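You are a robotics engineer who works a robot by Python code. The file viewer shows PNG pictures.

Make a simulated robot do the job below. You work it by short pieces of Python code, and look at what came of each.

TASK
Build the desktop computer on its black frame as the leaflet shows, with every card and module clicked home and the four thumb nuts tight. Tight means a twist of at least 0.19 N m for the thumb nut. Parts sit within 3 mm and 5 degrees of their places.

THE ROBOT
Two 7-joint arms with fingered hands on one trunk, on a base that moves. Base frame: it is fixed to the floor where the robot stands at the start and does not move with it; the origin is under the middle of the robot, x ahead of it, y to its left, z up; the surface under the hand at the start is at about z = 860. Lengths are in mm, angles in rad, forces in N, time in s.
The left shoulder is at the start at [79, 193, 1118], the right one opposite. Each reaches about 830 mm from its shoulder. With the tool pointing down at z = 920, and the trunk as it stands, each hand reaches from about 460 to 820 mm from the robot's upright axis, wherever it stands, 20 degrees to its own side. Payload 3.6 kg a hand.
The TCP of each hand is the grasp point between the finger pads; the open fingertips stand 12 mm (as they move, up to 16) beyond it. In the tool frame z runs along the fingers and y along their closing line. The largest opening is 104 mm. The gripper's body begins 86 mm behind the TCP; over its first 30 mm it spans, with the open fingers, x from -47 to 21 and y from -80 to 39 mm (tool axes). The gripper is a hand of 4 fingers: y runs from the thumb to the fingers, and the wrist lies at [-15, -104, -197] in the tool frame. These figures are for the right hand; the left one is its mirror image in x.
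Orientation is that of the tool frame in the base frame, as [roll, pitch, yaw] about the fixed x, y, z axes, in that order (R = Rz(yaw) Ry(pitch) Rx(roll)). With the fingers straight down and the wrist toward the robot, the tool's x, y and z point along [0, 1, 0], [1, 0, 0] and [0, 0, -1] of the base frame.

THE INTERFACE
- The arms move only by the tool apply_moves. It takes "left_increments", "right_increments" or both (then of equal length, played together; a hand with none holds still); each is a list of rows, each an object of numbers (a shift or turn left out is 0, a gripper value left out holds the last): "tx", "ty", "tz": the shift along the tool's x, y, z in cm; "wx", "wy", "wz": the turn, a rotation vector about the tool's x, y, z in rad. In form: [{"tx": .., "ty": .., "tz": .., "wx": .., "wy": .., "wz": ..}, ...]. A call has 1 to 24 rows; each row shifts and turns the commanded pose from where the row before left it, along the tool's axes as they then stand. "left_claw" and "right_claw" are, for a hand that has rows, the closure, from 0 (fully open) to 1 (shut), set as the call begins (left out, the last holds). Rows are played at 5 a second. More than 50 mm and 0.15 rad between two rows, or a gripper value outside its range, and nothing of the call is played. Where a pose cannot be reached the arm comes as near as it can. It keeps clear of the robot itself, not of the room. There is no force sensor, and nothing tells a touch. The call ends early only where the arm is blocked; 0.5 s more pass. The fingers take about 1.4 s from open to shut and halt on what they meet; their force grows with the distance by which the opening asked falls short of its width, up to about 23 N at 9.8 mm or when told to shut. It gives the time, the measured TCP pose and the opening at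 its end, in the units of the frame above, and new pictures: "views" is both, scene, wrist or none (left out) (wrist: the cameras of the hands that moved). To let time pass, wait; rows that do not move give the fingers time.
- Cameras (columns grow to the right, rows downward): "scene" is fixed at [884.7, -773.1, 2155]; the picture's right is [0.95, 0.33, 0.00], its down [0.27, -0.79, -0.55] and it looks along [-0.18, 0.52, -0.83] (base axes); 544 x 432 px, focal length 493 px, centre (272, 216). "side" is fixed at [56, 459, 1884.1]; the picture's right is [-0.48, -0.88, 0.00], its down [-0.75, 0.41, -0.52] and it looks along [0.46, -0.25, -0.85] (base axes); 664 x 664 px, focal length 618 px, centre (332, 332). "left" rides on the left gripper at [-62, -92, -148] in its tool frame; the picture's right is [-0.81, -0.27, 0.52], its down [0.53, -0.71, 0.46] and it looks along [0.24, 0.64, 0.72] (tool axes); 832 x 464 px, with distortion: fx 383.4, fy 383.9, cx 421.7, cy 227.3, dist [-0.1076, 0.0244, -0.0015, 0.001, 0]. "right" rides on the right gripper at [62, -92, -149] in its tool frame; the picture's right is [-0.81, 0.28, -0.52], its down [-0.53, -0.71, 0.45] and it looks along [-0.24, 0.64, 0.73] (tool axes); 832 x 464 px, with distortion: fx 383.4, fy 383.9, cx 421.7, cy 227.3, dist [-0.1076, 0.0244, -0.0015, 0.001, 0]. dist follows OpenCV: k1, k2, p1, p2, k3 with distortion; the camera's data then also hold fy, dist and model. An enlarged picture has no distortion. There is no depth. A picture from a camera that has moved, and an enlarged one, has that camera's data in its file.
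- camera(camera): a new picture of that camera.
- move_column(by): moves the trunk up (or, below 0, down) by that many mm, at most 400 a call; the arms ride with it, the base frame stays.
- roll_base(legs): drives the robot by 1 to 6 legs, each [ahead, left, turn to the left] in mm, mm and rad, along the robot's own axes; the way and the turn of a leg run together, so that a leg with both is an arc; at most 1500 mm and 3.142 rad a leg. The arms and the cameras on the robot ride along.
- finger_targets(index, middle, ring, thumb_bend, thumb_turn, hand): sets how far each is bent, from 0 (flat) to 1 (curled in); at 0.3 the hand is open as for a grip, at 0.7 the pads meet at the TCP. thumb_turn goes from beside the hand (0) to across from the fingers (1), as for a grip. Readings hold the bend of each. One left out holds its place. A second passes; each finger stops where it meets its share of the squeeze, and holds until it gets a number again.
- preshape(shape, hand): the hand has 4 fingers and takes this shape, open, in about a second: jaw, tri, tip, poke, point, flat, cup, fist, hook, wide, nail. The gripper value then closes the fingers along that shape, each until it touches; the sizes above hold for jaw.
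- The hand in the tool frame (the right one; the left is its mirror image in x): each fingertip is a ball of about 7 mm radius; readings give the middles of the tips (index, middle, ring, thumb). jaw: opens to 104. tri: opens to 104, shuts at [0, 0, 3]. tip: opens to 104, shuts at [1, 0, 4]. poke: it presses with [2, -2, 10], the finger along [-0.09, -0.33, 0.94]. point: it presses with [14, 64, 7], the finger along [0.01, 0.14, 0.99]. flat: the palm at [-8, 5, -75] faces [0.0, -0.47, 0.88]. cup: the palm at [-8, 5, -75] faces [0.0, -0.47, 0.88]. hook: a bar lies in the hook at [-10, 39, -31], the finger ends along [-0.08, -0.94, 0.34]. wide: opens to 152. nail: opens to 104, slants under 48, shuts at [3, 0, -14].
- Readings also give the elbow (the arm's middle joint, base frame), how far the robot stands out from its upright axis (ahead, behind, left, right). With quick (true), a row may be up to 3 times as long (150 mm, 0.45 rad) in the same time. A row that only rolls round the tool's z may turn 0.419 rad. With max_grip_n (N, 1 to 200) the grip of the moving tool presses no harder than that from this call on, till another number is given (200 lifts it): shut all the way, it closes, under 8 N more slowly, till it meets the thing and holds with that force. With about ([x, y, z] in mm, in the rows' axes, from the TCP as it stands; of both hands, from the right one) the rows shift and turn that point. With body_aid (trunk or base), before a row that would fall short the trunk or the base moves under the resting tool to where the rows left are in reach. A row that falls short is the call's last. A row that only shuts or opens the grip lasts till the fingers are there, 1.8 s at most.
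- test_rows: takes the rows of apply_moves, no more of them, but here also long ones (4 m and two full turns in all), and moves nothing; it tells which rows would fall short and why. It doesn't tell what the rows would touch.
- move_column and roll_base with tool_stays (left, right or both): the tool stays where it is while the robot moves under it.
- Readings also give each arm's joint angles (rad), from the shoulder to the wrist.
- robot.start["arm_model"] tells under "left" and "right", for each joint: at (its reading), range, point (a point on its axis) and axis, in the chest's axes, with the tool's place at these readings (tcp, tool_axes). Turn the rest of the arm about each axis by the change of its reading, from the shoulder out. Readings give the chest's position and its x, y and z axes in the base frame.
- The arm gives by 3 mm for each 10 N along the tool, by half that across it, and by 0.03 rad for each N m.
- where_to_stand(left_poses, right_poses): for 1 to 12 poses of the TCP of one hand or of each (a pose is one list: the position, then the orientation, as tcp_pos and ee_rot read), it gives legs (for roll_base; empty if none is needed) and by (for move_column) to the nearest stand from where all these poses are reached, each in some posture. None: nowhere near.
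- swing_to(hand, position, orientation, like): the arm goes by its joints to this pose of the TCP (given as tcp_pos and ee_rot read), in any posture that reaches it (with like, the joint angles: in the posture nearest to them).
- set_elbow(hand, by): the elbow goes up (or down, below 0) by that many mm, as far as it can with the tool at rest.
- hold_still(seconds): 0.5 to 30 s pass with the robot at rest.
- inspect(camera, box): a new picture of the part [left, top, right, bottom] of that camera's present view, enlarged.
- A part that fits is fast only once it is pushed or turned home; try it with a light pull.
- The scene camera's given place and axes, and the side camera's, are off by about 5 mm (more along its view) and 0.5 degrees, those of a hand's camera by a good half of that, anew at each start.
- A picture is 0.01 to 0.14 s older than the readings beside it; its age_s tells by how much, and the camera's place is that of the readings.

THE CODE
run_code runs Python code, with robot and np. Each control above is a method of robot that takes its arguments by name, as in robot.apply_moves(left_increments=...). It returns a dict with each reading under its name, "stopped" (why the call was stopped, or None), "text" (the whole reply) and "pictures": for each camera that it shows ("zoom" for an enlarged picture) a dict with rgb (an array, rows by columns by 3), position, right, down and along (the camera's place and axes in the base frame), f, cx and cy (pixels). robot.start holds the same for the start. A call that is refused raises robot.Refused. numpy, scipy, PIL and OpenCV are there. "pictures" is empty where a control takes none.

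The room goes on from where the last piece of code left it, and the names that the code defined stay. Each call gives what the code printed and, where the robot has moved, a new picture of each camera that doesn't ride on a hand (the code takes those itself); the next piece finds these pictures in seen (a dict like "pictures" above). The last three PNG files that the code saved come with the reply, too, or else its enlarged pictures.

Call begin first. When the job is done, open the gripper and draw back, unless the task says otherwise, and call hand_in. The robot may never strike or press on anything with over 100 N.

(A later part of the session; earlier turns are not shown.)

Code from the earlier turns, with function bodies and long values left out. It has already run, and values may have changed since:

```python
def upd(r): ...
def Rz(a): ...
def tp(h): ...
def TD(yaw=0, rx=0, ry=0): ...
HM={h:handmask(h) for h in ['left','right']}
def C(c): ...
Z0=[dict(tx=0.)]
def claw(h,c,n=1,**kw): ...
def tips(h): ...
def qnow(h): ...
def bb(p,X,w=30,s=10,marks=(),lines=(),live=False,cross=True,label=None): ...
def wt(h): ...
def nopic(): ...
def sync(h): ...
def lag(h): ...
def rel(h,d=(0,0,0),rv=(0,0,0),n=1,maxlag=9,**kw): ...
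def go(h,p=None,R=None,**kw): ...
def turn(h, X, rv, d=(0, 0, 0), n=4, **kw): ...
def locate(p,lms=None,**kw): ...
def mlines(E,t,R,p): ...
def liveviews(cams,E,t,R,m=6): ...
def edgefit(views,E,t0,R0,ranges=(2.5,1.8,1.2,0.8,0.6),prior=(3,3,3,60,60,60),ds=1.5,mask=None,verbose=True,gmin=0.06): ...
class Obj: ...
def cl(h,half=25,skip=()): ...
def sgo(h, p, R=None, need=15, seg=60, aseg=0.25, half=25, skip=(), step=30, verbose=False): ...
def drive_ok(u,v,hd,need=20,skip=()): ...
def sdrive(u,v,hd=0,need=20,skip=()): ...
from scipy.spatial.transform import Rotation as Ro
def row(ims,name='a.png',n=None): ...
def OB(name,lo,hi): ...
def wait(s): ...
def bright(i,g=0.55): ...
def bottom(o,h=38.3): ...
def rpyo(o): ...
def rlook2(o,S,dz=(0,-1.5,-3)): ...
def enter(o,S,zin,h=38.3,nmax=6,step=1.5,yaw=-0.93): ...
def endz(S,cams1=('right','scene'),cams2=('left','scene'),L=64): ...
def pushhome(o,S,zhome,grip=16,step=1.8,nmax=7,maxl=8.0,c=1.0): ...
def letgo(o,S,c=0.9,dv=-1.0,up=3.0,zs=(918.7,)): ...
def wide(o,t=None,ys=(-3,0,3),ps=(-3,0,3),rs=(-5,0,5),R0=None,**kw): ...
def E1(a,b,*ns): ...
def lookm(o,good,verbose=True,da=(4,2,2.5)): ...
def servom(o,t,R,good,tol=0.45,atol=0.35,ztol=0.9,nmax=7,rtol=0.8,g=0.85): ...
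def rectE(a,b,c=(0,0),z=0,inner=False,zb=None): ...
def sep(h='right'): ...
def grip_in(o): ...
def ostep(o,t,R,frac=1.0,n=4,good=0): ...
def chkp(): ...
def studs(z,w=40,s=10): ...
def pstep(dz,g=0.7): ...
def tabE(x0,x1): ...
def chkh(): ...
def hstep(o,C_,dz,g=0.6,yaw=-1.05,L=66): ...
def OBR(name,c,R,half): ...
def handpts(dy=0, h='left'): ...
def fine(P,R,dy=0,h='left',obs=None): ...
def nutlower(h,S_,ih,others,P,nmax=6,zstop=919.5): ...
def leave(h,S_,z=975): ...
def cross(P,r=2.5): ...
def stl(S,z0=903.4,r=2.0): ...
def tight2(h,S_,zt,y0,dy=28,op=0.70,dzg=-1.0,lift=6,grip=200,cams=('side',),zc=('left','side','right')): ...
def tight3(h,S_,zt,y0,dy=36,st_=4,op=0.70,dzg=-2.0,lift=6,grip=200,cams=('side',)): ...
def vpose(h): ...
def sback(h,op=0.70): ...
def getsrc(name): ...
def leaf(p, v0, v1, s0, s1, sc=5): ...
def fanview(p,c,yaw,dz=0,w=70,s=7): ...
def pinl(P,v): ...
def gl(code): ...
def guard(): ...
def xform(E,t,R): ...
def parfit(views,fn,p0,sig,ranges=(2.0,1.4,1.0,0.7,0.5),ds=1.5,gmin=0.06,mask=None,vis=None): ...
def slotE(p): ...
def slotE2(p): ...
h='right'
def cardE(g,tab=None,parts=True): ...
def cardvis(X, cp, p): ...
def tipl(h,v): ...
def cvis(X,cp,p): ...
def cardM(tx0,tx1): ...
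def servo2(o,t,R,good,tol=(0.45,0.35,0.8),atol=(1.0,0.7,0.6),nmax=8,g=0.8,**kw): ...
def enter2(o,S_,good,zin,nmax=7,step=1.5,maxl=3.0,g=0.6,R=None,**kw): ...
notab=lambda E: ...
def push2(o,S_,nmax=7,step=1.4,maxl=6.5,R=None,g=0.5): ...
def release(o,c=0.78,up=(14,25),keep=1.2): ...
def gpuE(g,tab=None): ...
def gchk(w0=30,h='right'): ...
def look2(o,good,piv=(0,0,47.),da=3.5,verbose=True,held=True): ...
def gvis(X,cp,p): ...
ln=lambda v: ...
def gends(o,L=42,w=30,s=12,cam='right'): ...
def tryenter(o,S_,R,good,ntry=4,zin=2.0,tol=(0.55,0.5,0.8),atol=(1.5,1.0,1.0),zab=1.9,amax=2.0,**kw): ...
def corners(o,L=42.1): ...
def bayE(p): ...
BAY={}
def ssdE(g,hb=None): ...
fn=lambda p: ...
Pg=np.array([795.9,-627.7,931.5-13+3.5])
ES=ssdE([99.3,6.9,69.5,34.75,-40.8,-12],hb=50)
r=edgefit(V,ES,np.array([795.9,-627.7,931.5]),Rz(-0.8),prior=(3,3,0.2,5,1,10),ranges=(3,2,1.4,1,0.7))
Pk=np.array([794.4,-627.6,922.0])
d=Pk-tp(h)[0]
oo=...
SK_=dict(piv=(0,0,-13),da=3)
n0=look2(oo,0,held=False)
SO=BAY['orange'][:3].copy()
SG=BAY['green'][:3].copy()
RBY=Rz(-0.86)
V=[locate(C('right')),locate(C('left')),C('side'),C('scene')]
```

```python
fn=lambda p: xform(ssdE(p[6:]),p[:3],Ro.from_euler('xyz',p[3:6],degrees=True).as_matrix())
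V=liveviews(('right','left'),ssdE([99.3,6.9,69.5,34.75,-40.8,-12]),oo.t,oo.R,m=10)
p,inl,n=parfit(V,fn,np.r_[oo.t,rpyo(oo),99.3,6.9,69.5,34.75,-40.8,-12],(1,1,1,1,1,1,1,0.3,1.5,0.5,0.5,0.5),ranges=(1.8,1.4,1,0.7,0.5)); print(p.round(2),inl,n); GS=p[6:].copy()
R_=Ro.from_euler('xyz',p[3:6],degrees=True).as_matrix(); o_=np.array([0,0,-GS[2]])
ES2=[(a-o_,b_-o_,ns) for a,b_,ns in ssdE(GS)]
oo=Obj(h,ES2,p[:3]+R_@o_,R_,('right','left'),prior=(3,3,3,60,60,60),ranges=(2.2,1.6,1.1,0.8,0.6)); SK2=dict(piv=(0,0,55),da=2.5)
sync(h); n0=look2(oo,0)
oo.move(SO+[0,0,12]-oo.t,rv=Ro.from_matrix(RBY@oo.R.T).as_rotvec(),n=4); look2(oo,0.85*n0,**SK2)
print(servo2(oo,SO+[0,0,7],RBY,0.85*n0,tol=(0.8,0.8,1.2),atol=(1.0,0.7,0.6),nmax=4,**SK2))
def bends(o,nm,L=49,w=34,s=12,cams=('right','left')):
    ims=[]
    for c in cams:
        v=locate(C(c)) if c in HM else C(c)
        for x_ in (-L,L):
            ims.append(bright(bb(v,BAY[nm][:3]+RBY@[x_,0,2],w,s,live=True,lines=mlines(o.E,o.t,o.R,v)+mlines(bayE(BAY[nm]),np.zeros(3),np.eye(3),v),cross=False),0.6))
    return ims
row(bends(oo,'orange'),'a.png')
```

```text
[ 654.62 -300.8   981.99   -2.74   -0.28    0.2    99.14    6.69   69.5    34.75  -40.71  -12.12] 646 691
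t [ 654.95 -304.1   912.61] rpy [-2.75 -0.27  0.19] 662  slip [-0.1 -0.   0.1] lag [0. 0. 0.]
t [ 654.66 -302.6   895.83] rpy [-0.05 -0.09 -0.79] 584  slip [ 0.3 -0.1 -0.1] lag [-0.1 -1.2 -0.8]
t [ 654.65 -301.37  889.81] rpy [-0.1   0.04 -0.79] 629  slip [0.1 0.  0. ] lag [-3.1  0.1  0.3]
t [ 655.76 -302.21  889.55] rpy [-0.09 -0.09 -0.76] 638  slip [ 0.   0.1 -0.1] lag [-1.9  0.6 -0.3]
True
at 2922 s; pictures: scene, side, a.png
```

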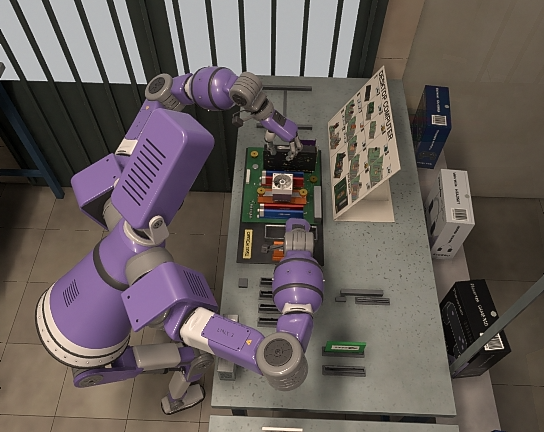

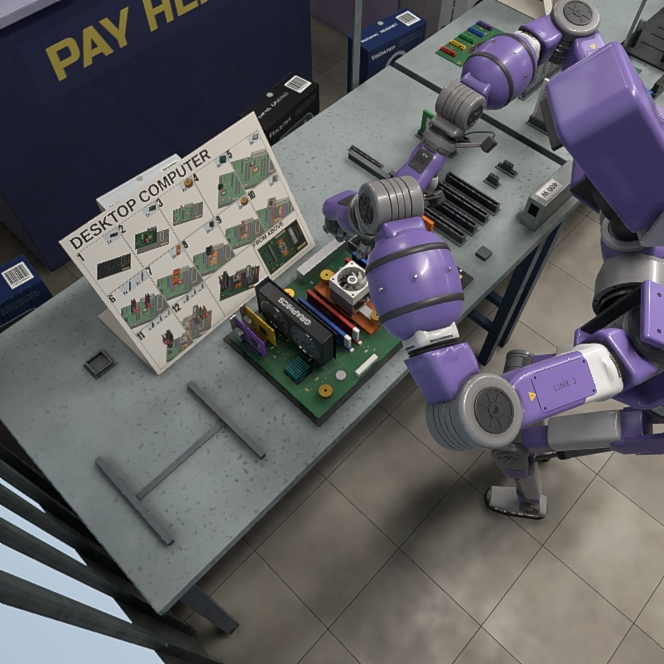

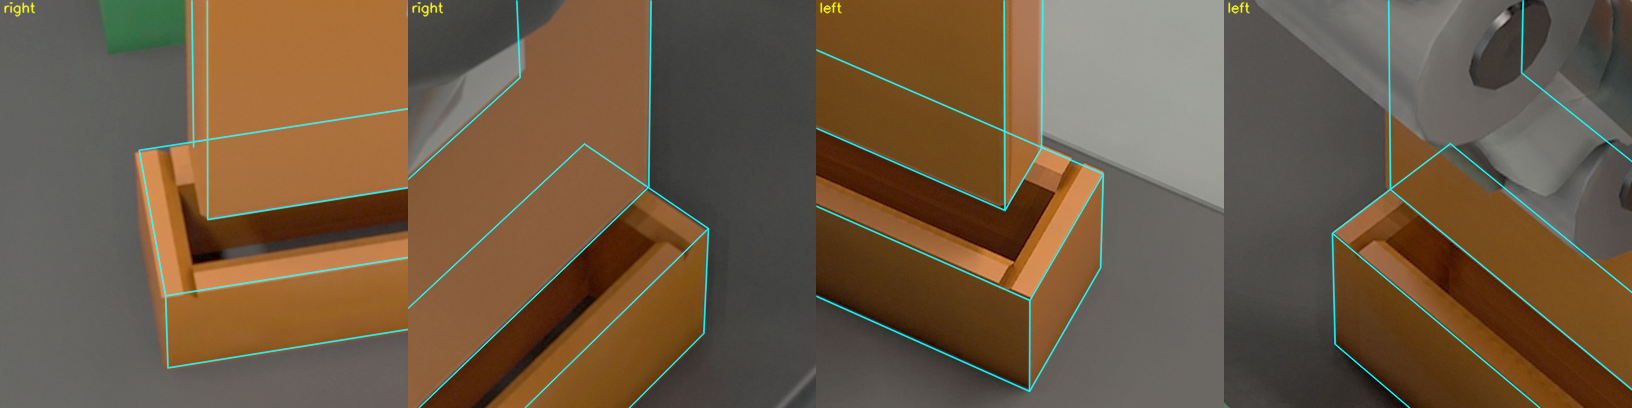

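```python
ES3=[(a-o_,b_-o_,ns) for a,b_,ns in ssdE(GS,hb=50)]
oo.E=ES2
ok=servo2(oo,SO+[0,0,3.5],RBY,540,tol=(0.6,0.6,0.9),atol=(1.0,0.6,0.5),nmax=4,**SK2)
oo.E=ES3; n1=look2(oo,0)
ok=tryenter(oo,SO,RBY,0.85*n1,ntry=3,zin=2.5,tol=(0.5,0.45,0.8),atol=(1.0,0.6,0.45),zab=2.0,amax=1.3,**SK2); print(ok,grip_in(oo))
row(bends(oo,'orange'),'a.png')
```

```text
t [ 656.43 -302.31  885.98] rpy [-0.06 -0.02 -0.76] 658  slip [-0.2 -0.1  0.1] lag [-1.6 -0.3 -1.5]
t [ 656.09 -302.33  886.43] rpy [-0.04 -0.04 -0.8 ] 652  slip [ 0.2 -0.   0.1] lag [ 0.5 -0.3 -1.2]
t [ 656.19 -302.34  887.3 ] rpy [-0.04 -0.02 -0.78] 649  slip [-0.1 -0.   0.1] lag [ 0.7 -0.4 -1.9]
t [ 655.42 -303.36  886.31] rpy [-0.11  0.04 -0.67] 660  slip [-0.1 -0.  -0.1] lag [-0.5 -1.4 -1.9]
t [ 655.5  -303.33  886.44] rpy [-0.08 -0.09 -0.71] 478  slip [0.1 0.1 0.1] lag [-0.5 -1.4 -1.9]
t [ 655.98 -301.15  886.38] rpy [ 0.44 -0.57 -0.29] 467  slip [ 0.3 -0.2  0. ] lag [-0.  -0.5 -0.8]
t [ 655.35 -302.37  885.96] rpy [-0.15 -0.05 -0.69] 478  slip [ 0.1  0.1 -0.1] lag [0.1 0.2 0.6]
t [ 655.2  -302.64  879.7 ] rpy [ 0.11  0.14 -0.88] 475  slip [-0.1  0.1  0.1] lag [ 0.1 -1.1 -2.2]
entered
True [-9.   6.8 52.5 10.5  7.9 53.6 -0.9 -9.3 54.1]
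at 2926 s; pictures: scene, side, a.png
```

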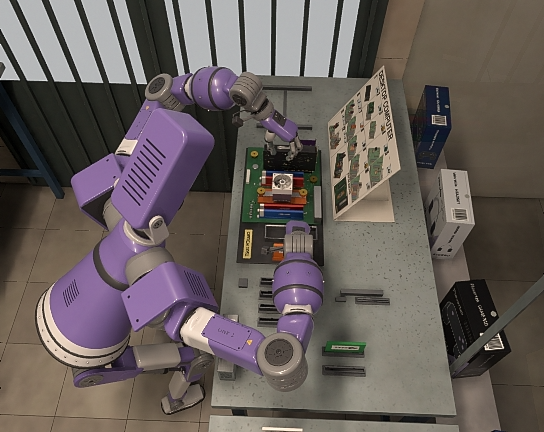

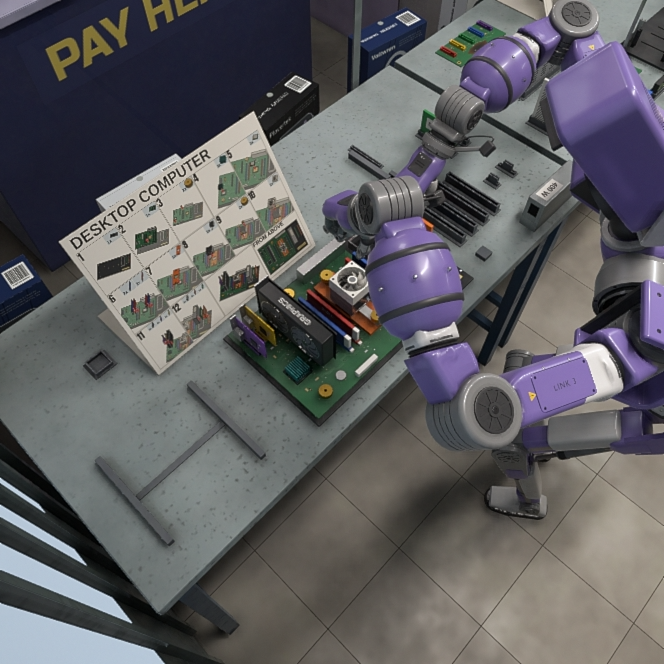

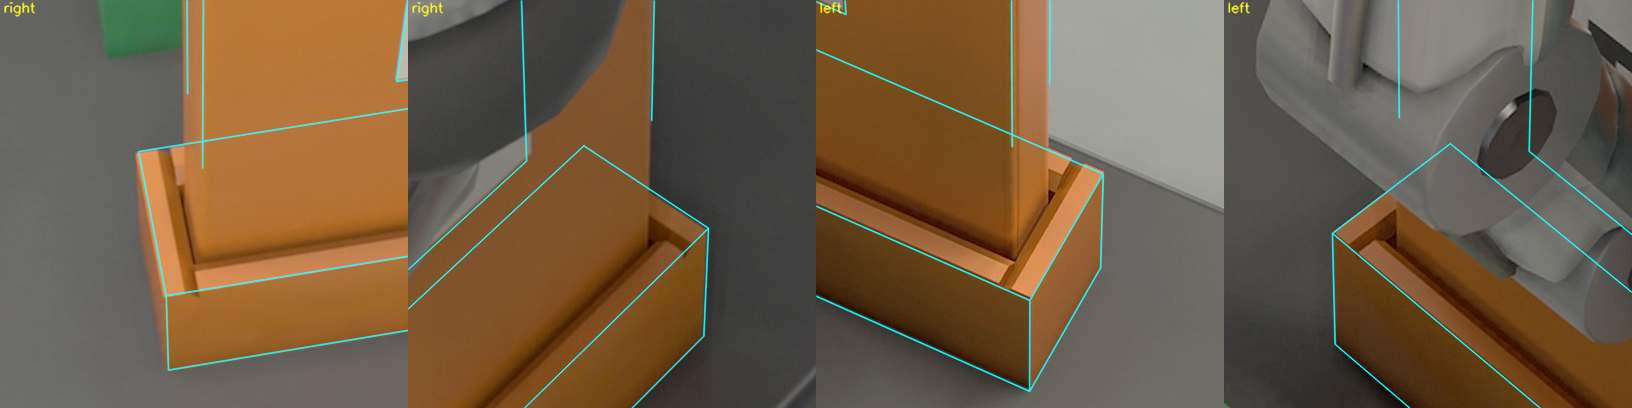

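```python
sync(h)
push2(oo,SO,nmax=4,step=2.4,maxl=3.5,R=RBY)
upd(robot.apply_moves(right_increments=Z0*1,max_grip_n=15))
push2(oo,SO,nmax=9,step=1.4,maxl=6.0,R=RBY)
row(bends(oo,'orange'),'a.png')
```

```text
t [ 655.35 -302.72  877.85] rpy [ 0.21  0.09 -1.02] 468  slip [ 0.1 -0.1 -1.8] lag [-0.6 -0.1  1.5]
      grip [-9.7  7.1 53.4 10.   8.2 54.5 -1.5 -8.9 55.1]
t [ 655.41 -302.76  874.89] rpy [ 0.16  0.13 -1.03] 469  slip [ 0.1 -0.  -3. ] lag [-0.7 -1.5  0.7]
      grip [ -9.9   5.9  53.2   9.8   7.1  54.3  -1.6 -10.   54.8]
t [ 655.52 -302.28  873.39] rpy [-0.36 -0.05 -0.99] 462  slip [ 0.1  0.5 -1.5] lag [-0.  -0.4  1.2]
      grip [-9.2  6.5 52.9 10.5  7.6 53.9 -0.9 -9.6 54.4]
t [ 655.6  -302.42  870.68] rpy [-0.55 -0.08 -0.76] 476  slip [ 0.1 -0.1 -2.7] lag [-0.7 -0.1  1.3]
      grip [-9.9  6.5 53.3  9.7  7.7 54.4 -1.7 -9.5 54.7]
t [ 655.43 -302.48  869.69] rpy [-0.83  0.6  -1.33] 452  slip [-0.2 -0.1 -1. ] lag [-0.2  0.8  0.9]
      grip [-8.6  6.8 52.6  9.4  7.8 53.2 -1.6 -8.9 53.9]
t [ 655.46 -302.41  868.8 ] rpy [ 0.09  0.61 -1.38] 485  slip [ 0.   0.1 -0.9] lag [-0.6  0.6  1.3]
      grip [-9.1  7.2 52.5  8.9  8.2 53.  -2.1 -8.5 53.8]
t [ 655.6  -302.42  867.77] rpy [-1.   -0.11 -1.23] 462  slip [ 0.1 -0.  -1. ] lag [-0.4  2.2  2.1]
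      grip [-8.7  7.9 53.1  9.3  8.9 53.6 -1.7 -7.9 54.1]
t [ 655.17 -302.42  867.75] rpy [-0.05 -0.09 -1.21] 481  slip [-0.4 -0.  -0. ] lag [-0.8  1.1  3.5]
      grip [-8.6  7.5 53.   9.3  8.5 53.4 -1.7 -8.3 54.2]
t [ 655.21 -302.4   867.8 ] rpy [-0.01 -0.1  -1.17] 469  slip [0. 0. 0.] lag [-1.   1.1  4.6]
      grip [-7.3  6.7 52.6  8.4  7.7 54.5 -1.6 -8.2 53.8]
t [ 655.2  -302.42  867.73] rpy [-0.02 -0.09 -1.2 ] 473  slip [-0.  -0.  -0.1] lag [-1.   1.1  6. ]
      grip [-9.4  8.5 53.1  8.5  7.8 54.6 -1.5 -8.  53.9]
t [ 655.17 -302.4   867.79] rpy [-0.01 -0.07 -1.19] 466  slip [-0.   0.   0.1] lag [-1.1  1.1  7.3]
      grip [-8.7  7.9 53.5  8.6  7.9 54.4 -1.5 -8.  53.7]
at 2933 s; pictures: scene, side, a.png
```

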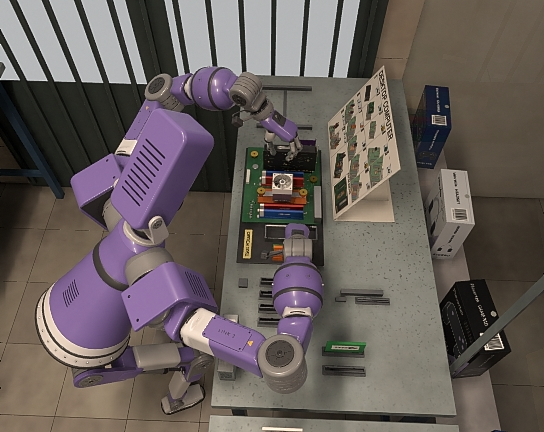

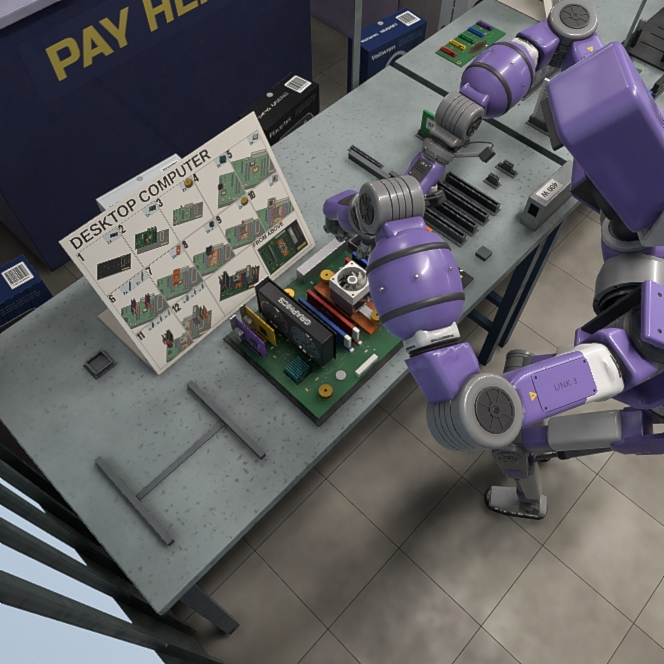

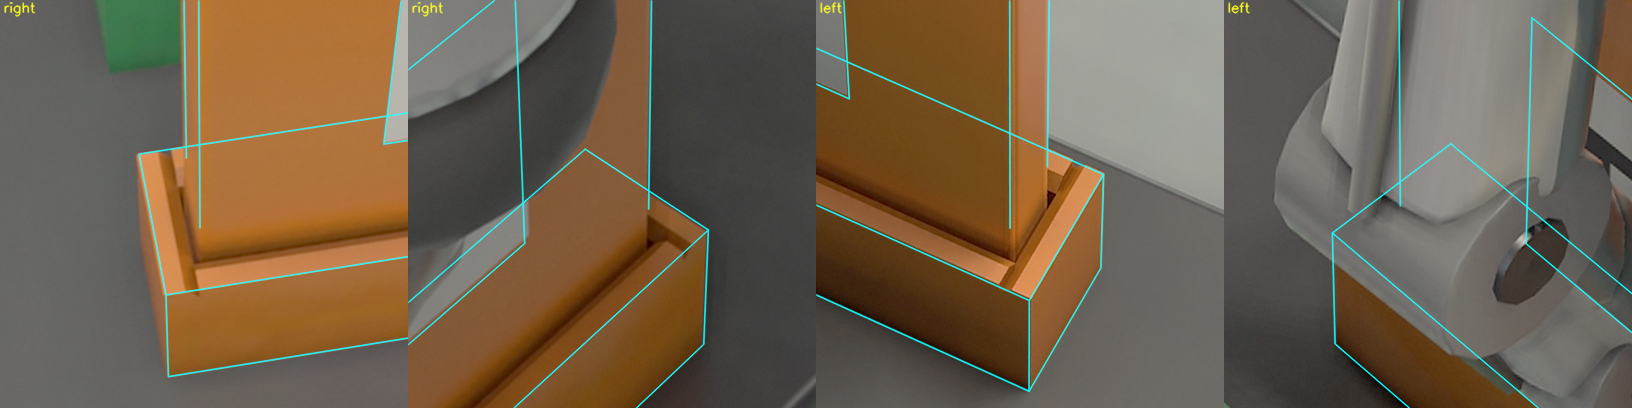

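```python
release(oo,c=0.8,up=(14,25))
OB('ossd',(604,-307,867),(707,-298,938))
OB('ssd',(740,-590,859),(852,-566,933)); OB('ssdh',(740,-640,859),(852,-616,878))
sgo(h,np.array([670,-330,1010.]),TD(89),skip=('ossd',))
sgo(h,np.array([794.5,-577.6,1005.]),TD(89.1))
claw(h,0.78,max_grip_n=10)
tG=np.array([796.4,-577.7,931.6])
sgo(h,np.array([794.5,-577.6,950.]),TD(89.1),skip=('ssd',))
ES=ssdE(GS,hb=50)
V=liveviews(('right',),ES,tG,Rz(-0.8),m=10); r=edgefit(V,ES,tG,Rz(-0.8),prior=(3,3,0.2,5,1,10),ranges=(3,2,1.4,1,0.7))
Pk=np.array([r[0][0],r[0][1],931.6-12+3.5]); print(Pk,qnow(h).round(2))
go(h,Pk+[0,0,14],TD(89.1),step=8); d=Pk+[0,0,14]-tp(h)[0]; print(d)
rel(h,np.r_[0.8*d[:2],Pk[2]-tp(h)[0][2]],n=4); d=Pk-tp(h)[0]; print(d)
if np.linalg.norm(d)>1.8: rel(h,0.7*d,n=2)
print(tp(h)[0])
row([bright(bb(v,Pk,130,4.2,live=True,cross=False,lines=tipl(h,v)+mlines(ES,r[0],r[1],v)),0.7) for v in (C('right'),C('side'))],'a.png')
```

```text
t [ 655.24 -302.43  867.72] rpy [ 0.   -0.14 -1.22] 468  slip [ 0.1 -0.  -0.1] lag [-0.4  0.1  1.9]
t [ 655.1  -302.25  867.65] rpy [ 0.09 -0.05 -1.11] 450  slip [-0.1  0.2 -0.1] lag [0. 0. 0.]
tips [ -8.7  19.4  54.5   6.8  17.5  54.2  -2.  -16.7  52.4]
t [ 655.3  -302.57  867.36] rpy [-0.06 -0.04 -1.1 ] 458  slip [ 0.2 -0.3 -0.3] lag [0.3 0.3 0.8]
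fit [ 795.1  -577.23  931.58] rpy [ 0.01  0.   -0.96] [247] inl 224
[ 795.099 -577.234  923.1  ] [-0.43  1.67  1.15  1.55  2.17 -1.36 -1.02]
[2.87  0.873 1.2  ]
[-0.861  0.718  0.4  ]
[ 795.96  -577.952  922.7  ]
at 2946 s; pictures: scene, side, a.png
```

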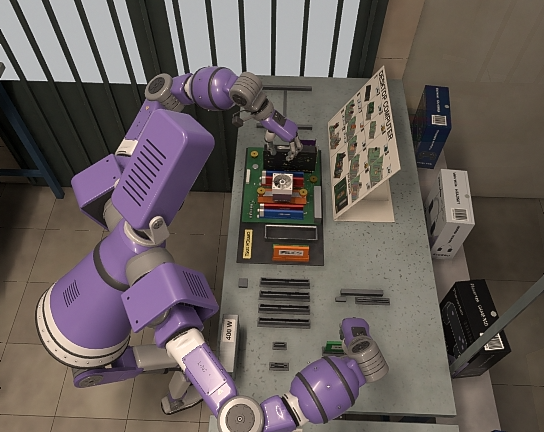

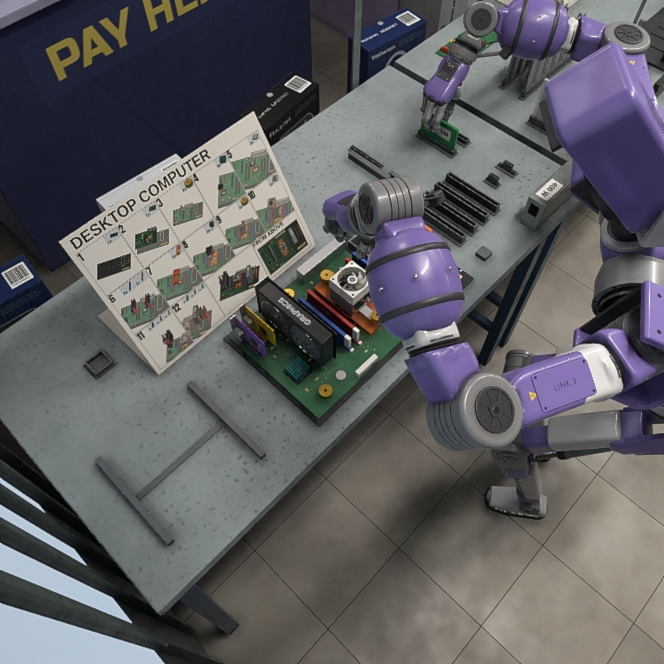

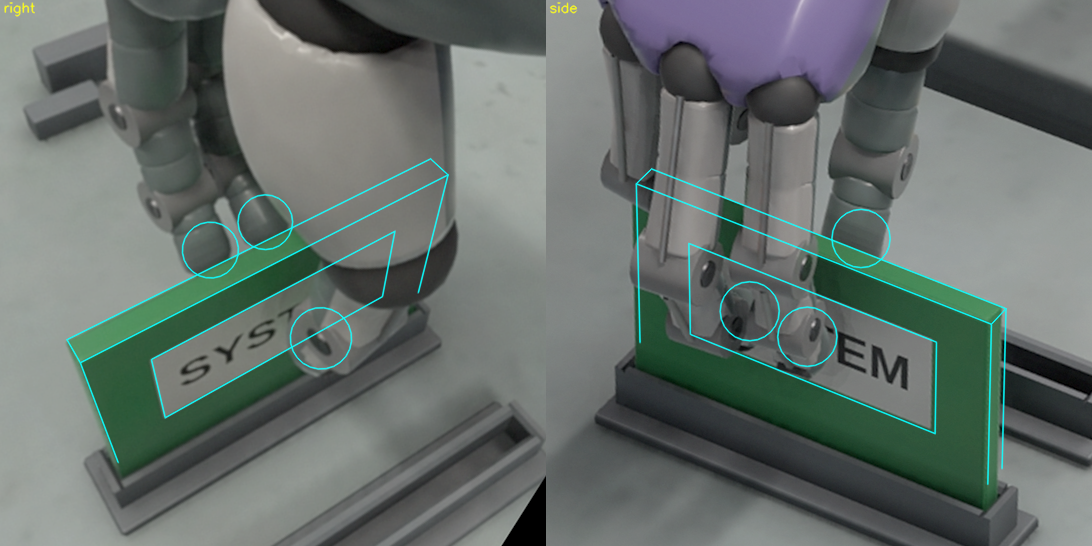

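```python
sync(h); claw(h,1,n=4,max_grip_n=10)
for i in range(2): wait(1.2); print(tips(h)[[0,1,3]].round(1).tolist(),lag(h).round(1))
ogr=Obj(h,ES3,tG-[0,0,GS[2]],Rz(-0.8),('right','side'),prior=(3,3,3,60,60,60),ranges=(2.5,1.8,1.2,0.8,0.6))
n0=look2(ogr,0,held=False); ogr.grab(); print(grip_in(ogr)); sync(h)
for dz in (4,6,8,10):
    rel(h,(0,0,dz),n=2); print('   ',tips(h)[[0,1,3]].round(1).tolist(),lag(h).round(1))
for i in range(2): wait(1.5); look2(ogr,0.85*n0,**SK2)
gi=grip_in(ogr); print(gi)
assert max(gi[2],gi[5],gi[8])<62 and ogr.t[2]>880
sgo(h,np.array([795,-577,1025.]),TD(89),half=55,step=15,skip=('ssd',)); gchk(10)
sgo(h,np.array([720,-430,1028.]),TD(88),half=55,step=20); gchk(10)
sgo(h,np.array([656,-266,1028.]),TD(87),half=55,step=20); gchk(10)
ogr.cams=('right','left'); ogr.E=ES2; look2(ogr,2000,**SK2); print(grip_in(ogr))
ogr.show(dz=25,w=150,sc=4,n=2)
```

```text
[[8.9, 5.5, 4.2], [-7.5, 6.7, 3.5], [0.5, -10.9, 3.2]] [ 0.   0.1 -0.2]
[[8.9, 5.5, 4.2], [-7.5, 6.7, 3.5], [0.5, -10.9, 3.2]] [ 0.   0.1 -0.2]
t [ 797.12 -577.54  862.87] rpy [ 1.04 -0.7  -0.62] 402  slip [0.7 0.2 0.8] lag [ 0.   0.1 -0.2]
[ -9.3   6.2  55.4   7.1   7.3  55.9  -1.  -10.1  56.6]
    [[8.9, 5.5, 4.2], [-8.4, 6.7, 3.6], [0.5, -10.9, 3.2]] [-0.   0.5  1.5]
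    [[8.9, 5.5, 4.2], [-8.3, 6.9, 2.2], [0.5, -10.9, 3.2]] [ 0.6 -1.6  1.8]
    [[8.9, 5.5, 4.2], [-8.2, 7.2, 3.8], [0.5, -10.9, 3.2]] [ 0.1 -0.3  1.6]
    [[8.9, 5.5, 4.2], [-8.2, 7.2, 3.8], [0.5, -10.9, 3.2]] [-1.2 -1.2  1.2]
t [ 795.65 -580.21  890.58] rpy [-0.83 -0.87  0.69] 445  slip [-0.4 -1.  -1.7] lag [-1.2 -1.2  1.1]
t [ 794.99 -580.76  890.59] rpy [-1.55  0.24  0.44] 468  slip [-0.6 -0.6  0. ] lag [-1.2 -1.2  1.1]
[ -8.7   6.7  57.1   7.9   7.1  57.5  -0.7 -10.3  58. ]
  sep 17.2 [[8.4, 6.3, 4.1], [-8.2, 7.2, 3.8], [0.0, -10.5, 2.7]] [-0.28  1.74  1.19  1.47  2.19 -1.52 -0.93]
  sep 17.8 [[9.9, 6.3, 6.0], [-8.8, 6.7, 3.9], [-0.9, -11.3, 2.8]] [-0.32  1.87  1.26  1.89  2.12 -1.23 -0.44]
  sep 17.8 [[9.9, 6.3, 6.0], [-8.8, 6.7, 3.9], [-0.9, -11.3, 2.8]] [-0.34  2.31  1.24  1.94  2.02 -0.93  0.01]
t [ 658.08 -269.25  967.41] rpy [-1.71 -0.94 -0.73] 622 multi slip [ 0.3 -0.4 -0.3] lag [0. 0. 0.]
[-10.5   7.2  55.9   8.3   6.8  57.7  -0.4 -10.8  58.4]
at 2965 s; pictures: scene, side, a.png
```

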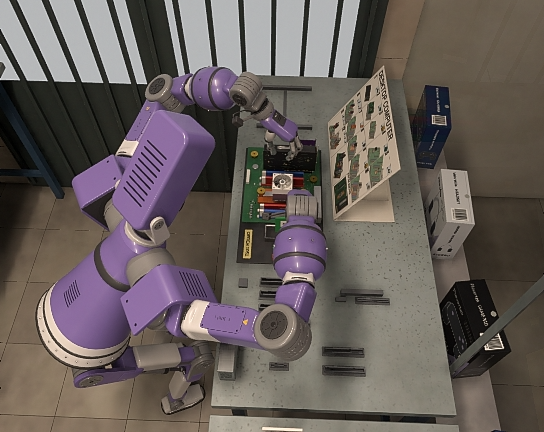

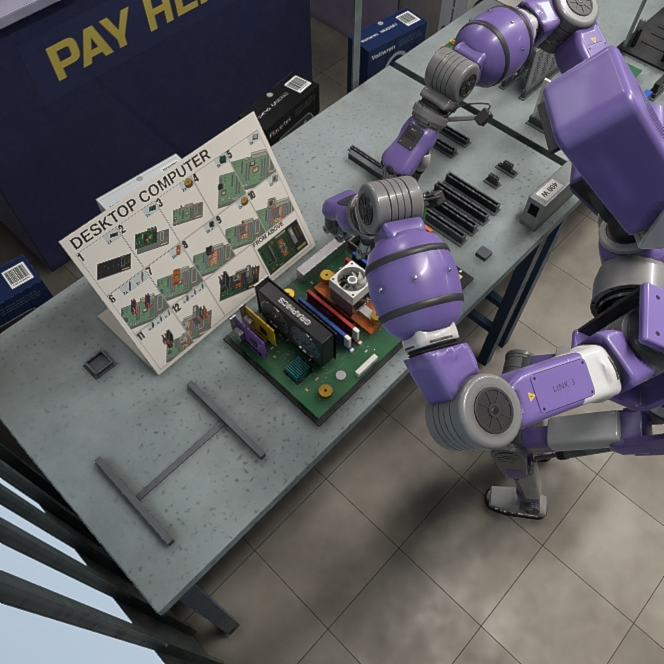

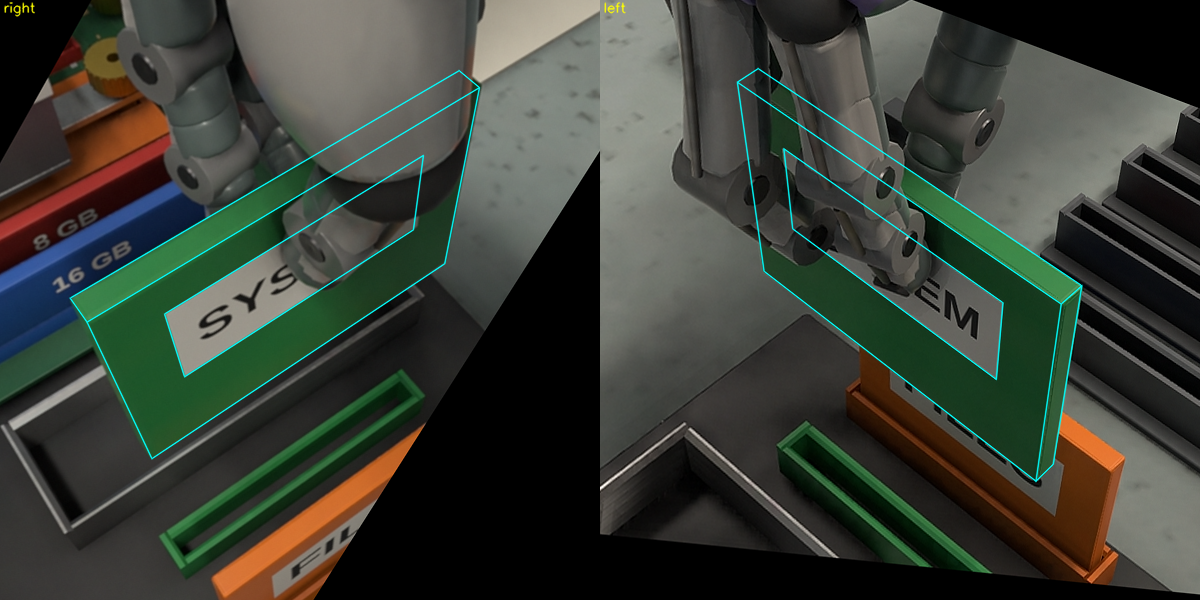

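```python
sync(h)
ogr.move(np.r_[SG[:2]-ogr.t[:2]+[0,1],0],rv=Ro.from_matrix(RBY@ogr.R.T).as_rotvec(),n=3); look2(ogr,540,**SK2)
ogr.move(SG+[0,1,35]-ogr.t,n=6); look2(ogr,520,**SK2)
ogr.move(SG+[0,0.5,12]-ogr.t,rv=Ro.from_matrix(RBY@ogr.R.T).as_rotvec(),n=4); n0=look2(ogr,480,**SK2)
print(servo2(ogr,SG+[0,0,6],RBY,0.85*n0,tol=(0.8,0.8,1.2),atol=(1.0,0.7,0.6),nmax=4,**SK2))
OO={'ossd':(np.array([655.3,-302.4,902.3]),(49.6,3.45,34.8))}
hp=vpose(h); Pfin=hp[0]+(np.array([*SG[:2],867.6])-ogr.t); dyt=-tips(h)[3][1]-24
print(Pfin,dyt,[(dy_,fine(Pfin,hp[1],dy_,'right',obs=OO)) for dy_ in (dyt,-12,-10)],grip_in(ogr))
row(bends(ogr,'green'),'a.png')
```

```text
t [ 656.07 -269.31  969.24] rpy [ 0.21 -0.3  -0.78] 662  slip [ 0.2 -0.2  0.7] lag [1.3 0.3 0.8]
t [ 654.27 -270.38  917.9 ] rpy [ 0.45  0.33 -0.04] 635  slip [-0.5  0.1  0. ] lag [ 0.1 -1.2  0.1]
t [ 656.51 -270.48  895.44] rpy [ 0.17  0.89 -0.76] 649  slip [-0.4  0.1  0.3] lag [ 1.4 -2.1  0. ]
t [ 655.42 -268.76  889.2 ] rpy [ 0.09 -0.01 -0.72] 615  slip [-0.   0.2 -0.2] lag [ 1.1 -1.   1.8]
t [ 655.62 -269.5   889.32] rpy [ 0.14 -0.1  -0.72] 655  slip [ 0.1 -0.1  0.2] lag [ 1.2 -0.5  0.7]
True
[ 657.025 -269.029  928.204] -12.7 [(np.float64(-12.7), (1.1, 'ossd')), (-12, (0.6, 'ossd')), (-10, (-0.9, 'ossd'))] [ -8.    6.7  57.1  10.    6.7  57.5   1.  -10.8  58.3]
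at 2970 s; pictures: scene, side, a.png
```

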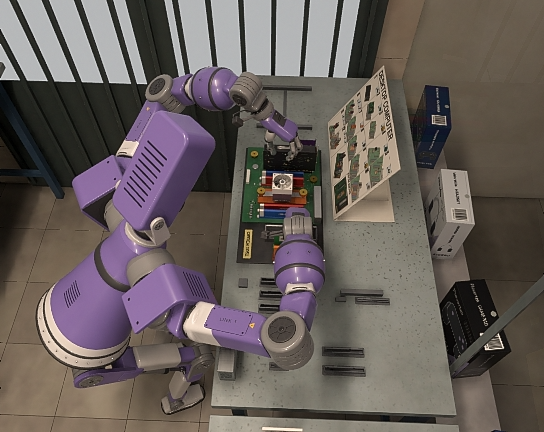

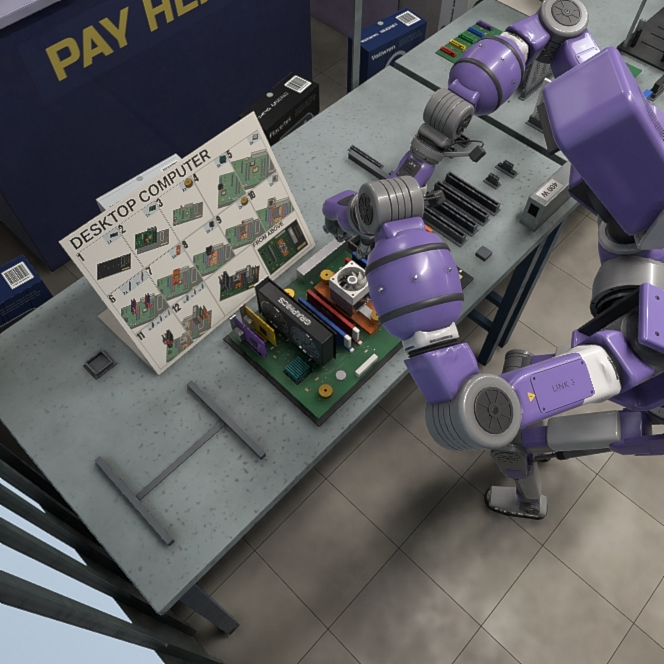

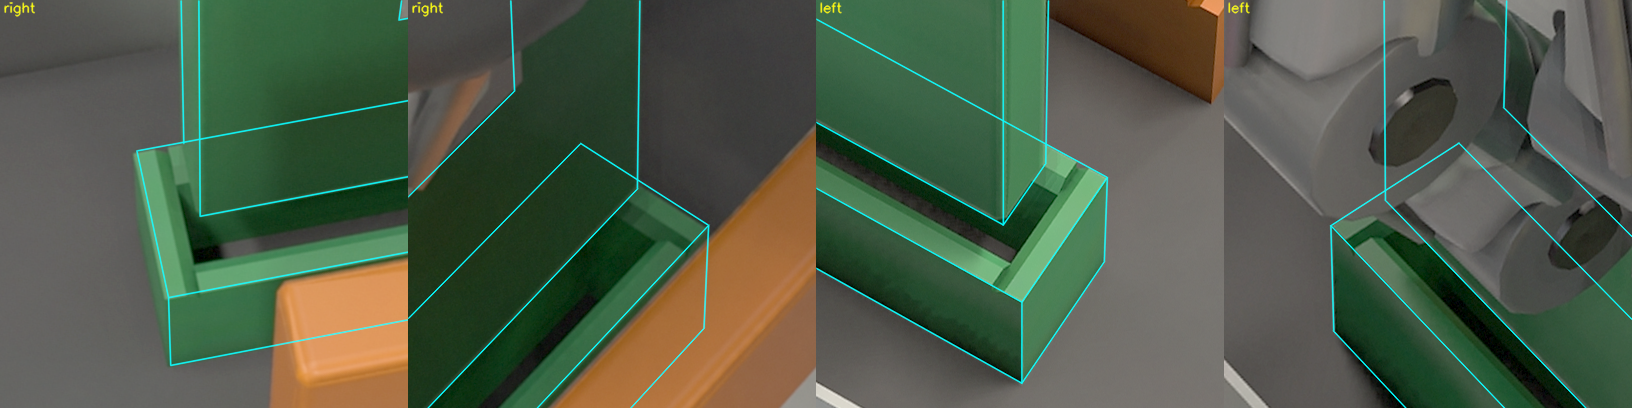

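```python
ogr.E=ES3; n1=look2(ogr,0)
ok=tryenter(ogr,SG,RBY,0.85*n1,ntry=3,zin=2.5,tol=(0.5,0.45,0.8),atol=(1.0,0.6,0.45),zab=2.2,amax=1.3,**SK2); print(ok,grip_in(ogr))
if ok:
    sync(h); push2(ogr,SG,nmax=3,step=2.2,maxl=3.5,R=RBY)
    for i in range(3):
        Xp_=wt(h)[[0,1,3]]; Xp_=((Xp_[0]+Xp_[1])/2+Xp_[2])/2; turn(h,Xp_,(np.radians(-3),0,0),n=2); look2(ogr,0,held=False); ogr.grab(); hp=vpose(h)
        Pfin=hp[0]+(np.array([*SG[:2],867.6])-ogr.t); print('     ',grip_in(ogr),fine(Pfin,hp[1],-tips(h)[3][1]-24,'right',obs=OO))
row(bends(ogr,'green'),'a.png')
```

```text
t [ 655.72 -269.47  889.48] rpy [ 0.22 -0.3  -0.86] 465  slip [0.  0.  0.2] lag [ 1.2 -0.5  0.7]
t [ 655.16 -270.44  887.12] rpy [-0.36  0.23 -0.79] 476  slip [ 0.  -0.1 -0. ] lag [-0.1  0.9  1.3]
t [ 655.85 -270.74  885.35] rpy [ 0.09 -0.27 -1.11] 476  slip [-0.2 -0.3  0.2] lag [ 0.7 -0.8  1.4]
t [ 655.95 -270.57  880.78] rpy [ 0.29 -0.63 -1.1 ] 473  slip [ 0.4  0.5 -0.2] lag [-1.   1.   0.8]
entered
True [-8.5  8.1 57.2  9.5  8.1 57.5  0.8 -9.4 58.4]
t [ 655.98 -270.62  878.75] rpy [ 0.32  0.16 -0.95] 473  slip [ 0. -0. -2.] lag [ 1.3 -0.3 -0.4]
      grip [-7.8  8.1 56.5 10.3  8.1 56.9  1.4 -9.4 57.8]
t [ 655.14 -270.51  875.85] rpy [ 0.41  0.18 -0.94] 468  slip [-0.8  0.1 -2.9] lag [ 0.1 -2.3 -0.2]
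      grip [ -8.1   6.5  57.4   9.9   6.4  57.8   1.  -11.1  58.7]
t [ 655.28 -269.96  873.7 ] rpy [-0.37  0.25 -1.24] 423  slip [ 0.1  0.6 -2.2] lag [-0.6 -0.4 -1.5]
      grip [ -8.9   7.2  56.1   9.1   7.4  56.5   0.4 -10.2  57.3]
t [ 655.78 -270.6   872.42] rpy [-0.38 -0.25 -1.07] 463  slip [ 0.5 -0.6 -1.3] lag [-0.6 -1.2 -1.1]
      [ -9.1   7.   57.1   9.2   7.1  57.8   0.4 -10.4  59.5] (3.2, 'ossd')
t [ 655.46 -270.78  873.01] rpy [ 0.33 -0.85 -1.15] 414  slip [-0.3 -0.2  0.6] lag [-1.3 -1.1 -1.8]
      [-8.9  7.8 55.3  9.4  8.  55.8  0.6 -9.4 58.7] (4.0, 'ossd')
t [ 655.45 -270.79  872.89] rpy [-0.13 -0.7  -1.05] 436  slip [-0.  -0.  -0.1] lag [-1.1 -1.1 -1.2]
      [-8.8  7.3 55.6  9.8  7.8 57.   0.7 -9.7 59.9] (5.6, 'ossd')
at 2977 s; pictures: scene, side, a.png
```

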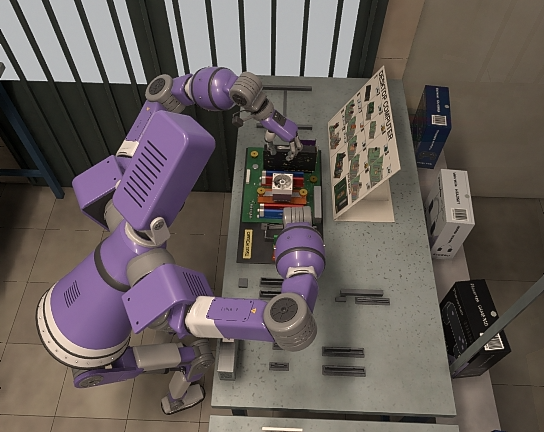

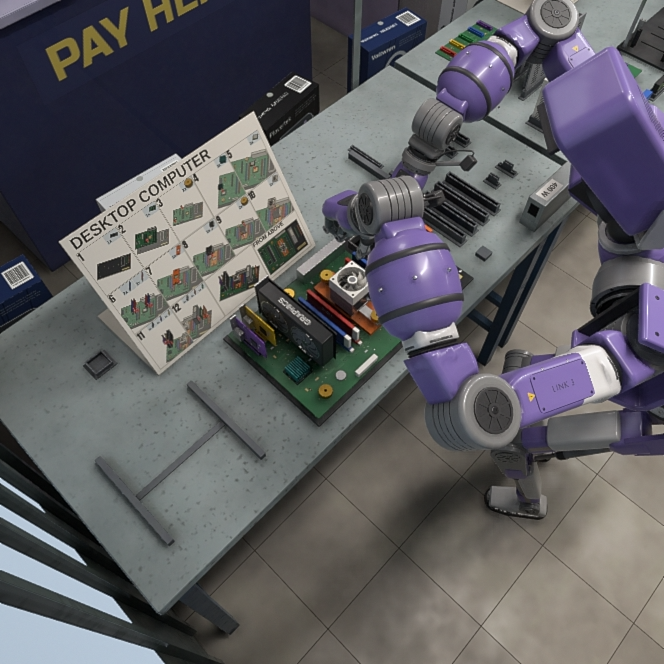

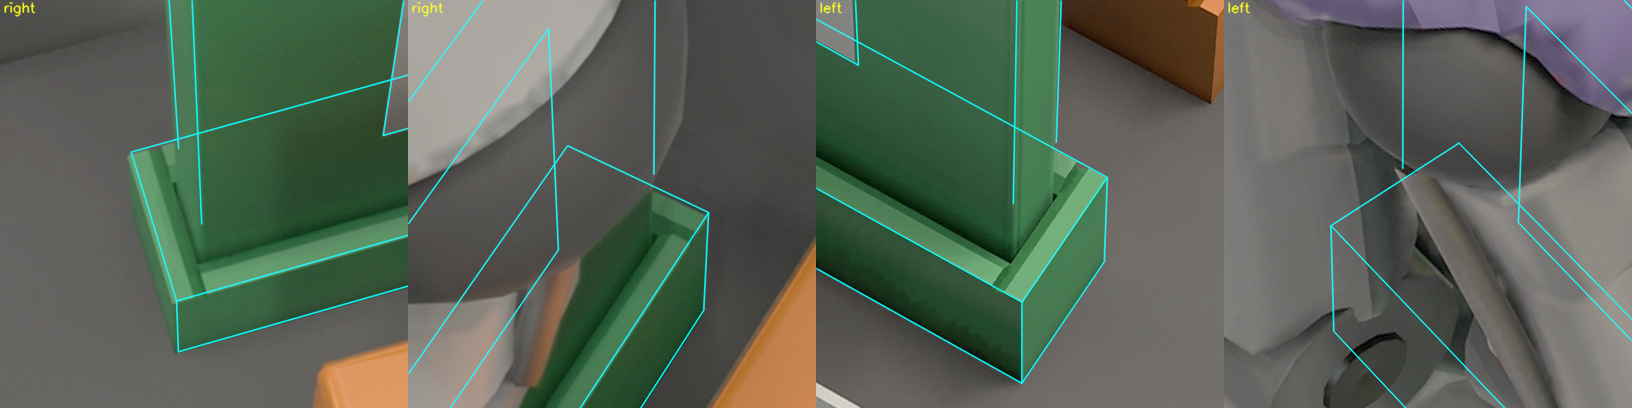

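```python
import time, inspect as _ins
print(tp('right'), SG, RBY)
nopic()
```

```text
(array([ 655.101, -268.793,  933.9  ]), array([[-0.997,  0.071,  0.006],
       [ 0.07 ,  0.987, -0.145],
       [-0.016, -0.144, -0.989]])) [ 655.907 -270.298  883.433] [[ 1.     0.015  0.   ]
 [-0.015  1.    -0.   ]
 [-0.     0.     1.   ]]
at 2977 s; pictures: none, as the robot has not moved
```

```python
look2(ogr,0,held=False)
print(lag('right'))
nopic()
```

```text
t [ 655.44 -270.8   872.85] rpy [-0.13 -0.7  -1.06] 427  slip [-0. -0. -0.] lag [-1.1 -1.1 -1.2]
[-1.133 -1.129 -1.158]
at 2977 s; pictures: none, as the robot has not moved
```

```python
claw('right',1.0,1,max_grip_n=15)
look2(ogr,0,held=False)
push2(ogr,SG,nmax=6,step=1.4,maxl=6.0,R=RBY)
nopic()
```

```text
t [ 655.7  -270.87  872.66] rpy [-0.92 -0.72 -1.1 ] 440  slip [ 0.3 -0.1 -0.2] lag [-1.2 -0.8 -1.1]
t [ 656.02 -270.9   871.84] rpy [-0.03 -0.14 -1.13] 455  slip [ 0.3 -0.  -0.8] lag [-1.8 -0.8 -0.4]
      grip [-9.8  7.6 56.9  8.7  8.6 56.1 -0.7 -9.3 60.4]
t [ 656.01 -270.82  870.74] rpy [-0.57  0.2  -1.09] 452  slip [-0.   0.1 -1.1] lag [ 0.7 -2.   0.2]
      grip [ -7.7   6.1  57.2  10.9   7.2  56.6   1.4 -10.8  60.5]
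t [ 656.09 -270.88  868.76] rpy [-1.36 -0.08 -1.11] 452  slip [ 0.1 -0.1 -2. ] lag [ 0.3  0.1 -1.5]
      grip [-8.1  7.4 56.3 10.3  7.  56.7  1.1 -9.5 59.2]
t [ 655.99 -270.84  867.53] rpy [-2.31 -0.05 -1.15] 447  slip [-0.1  0.  -1.2] lag [-0.2  0.9 -2.1]
      grip [-8.6  7.2 55.7  8.8  7.1 55.5  0.6 -9.7 58.2]
t [ 656.   -270.81  867.41] rpy [-1.65 -0.08 -1.09] 463  slip [ 0.   0.  -0.1] lag [-0.5 -0.8  0.7]
      grip [ -9.    6.   57.1   8.4   5.9  56.9   0.3 -10.9  59.8]
t [ 655.95 -270.75  867.45] rpy [-1.36 -0.11 -1.05] 450  slip [-0.1  0.1  0. ] lag [-0.8 -1.   2. ]
      grip [ -9.2   5.9  56.9   8.3   6.1  57.2   0.1 -11.   59.6]
at 2982 s; pictures: scene, side
```

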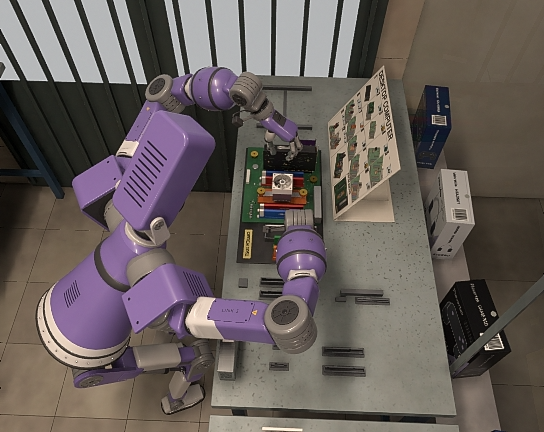

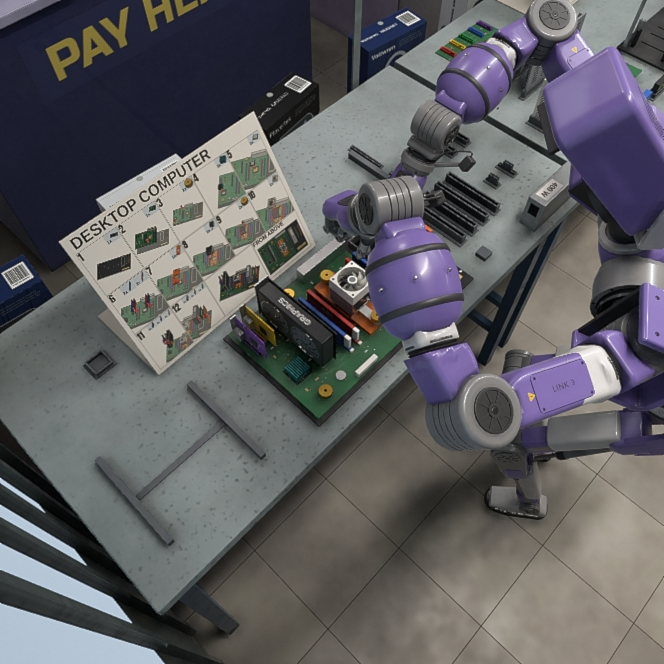

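```python
push2(ogr,SG,nmax=3,step=1.3,maxl=5.5,R=RBY)
look2(oo,0,held=False)
nopic()
```

```text
t [ 655.72 -270.55  867.48] rpy [ 0.07 -0.08 -1.17] 427  slip [-0.2  0.2  0. ] lag [-0.6 -0.3  2.9]
      grip [-8.8  7.6 56.4 10.   8.2 56.7  0.7 -9.2 59.3]
t [ 655.5  -270.39  867.43] rpy [ 0.18  0.16 -1.15] 433  slip [-0.2  0.2 -0. ] lag [-0.4 -0.6  3.7]
      grip [-8.8  7.6 56.2 10.3  8.1 56.3  0.8 -9.3 58.9]
t [ 655.62 -270.47  867.5 ] rpy [ 0.12 -0.01 -1.15] 414  slip [ 0.1 -0.1  0.1] lag [ 0.2 -0.4  5. ]
      grip [-8.   7.9 56.2 11.   8.4 56.2  1.7 -9.  58.8]
t [ 655.44 -302.88  867.31] rpy [-0.3   0.2  -1.11] 516  slip [ 0.1 -0.3 -0. ] lag [ 0.2 -0.4  5. ]
at 2984 s; pictures: scene, side
```

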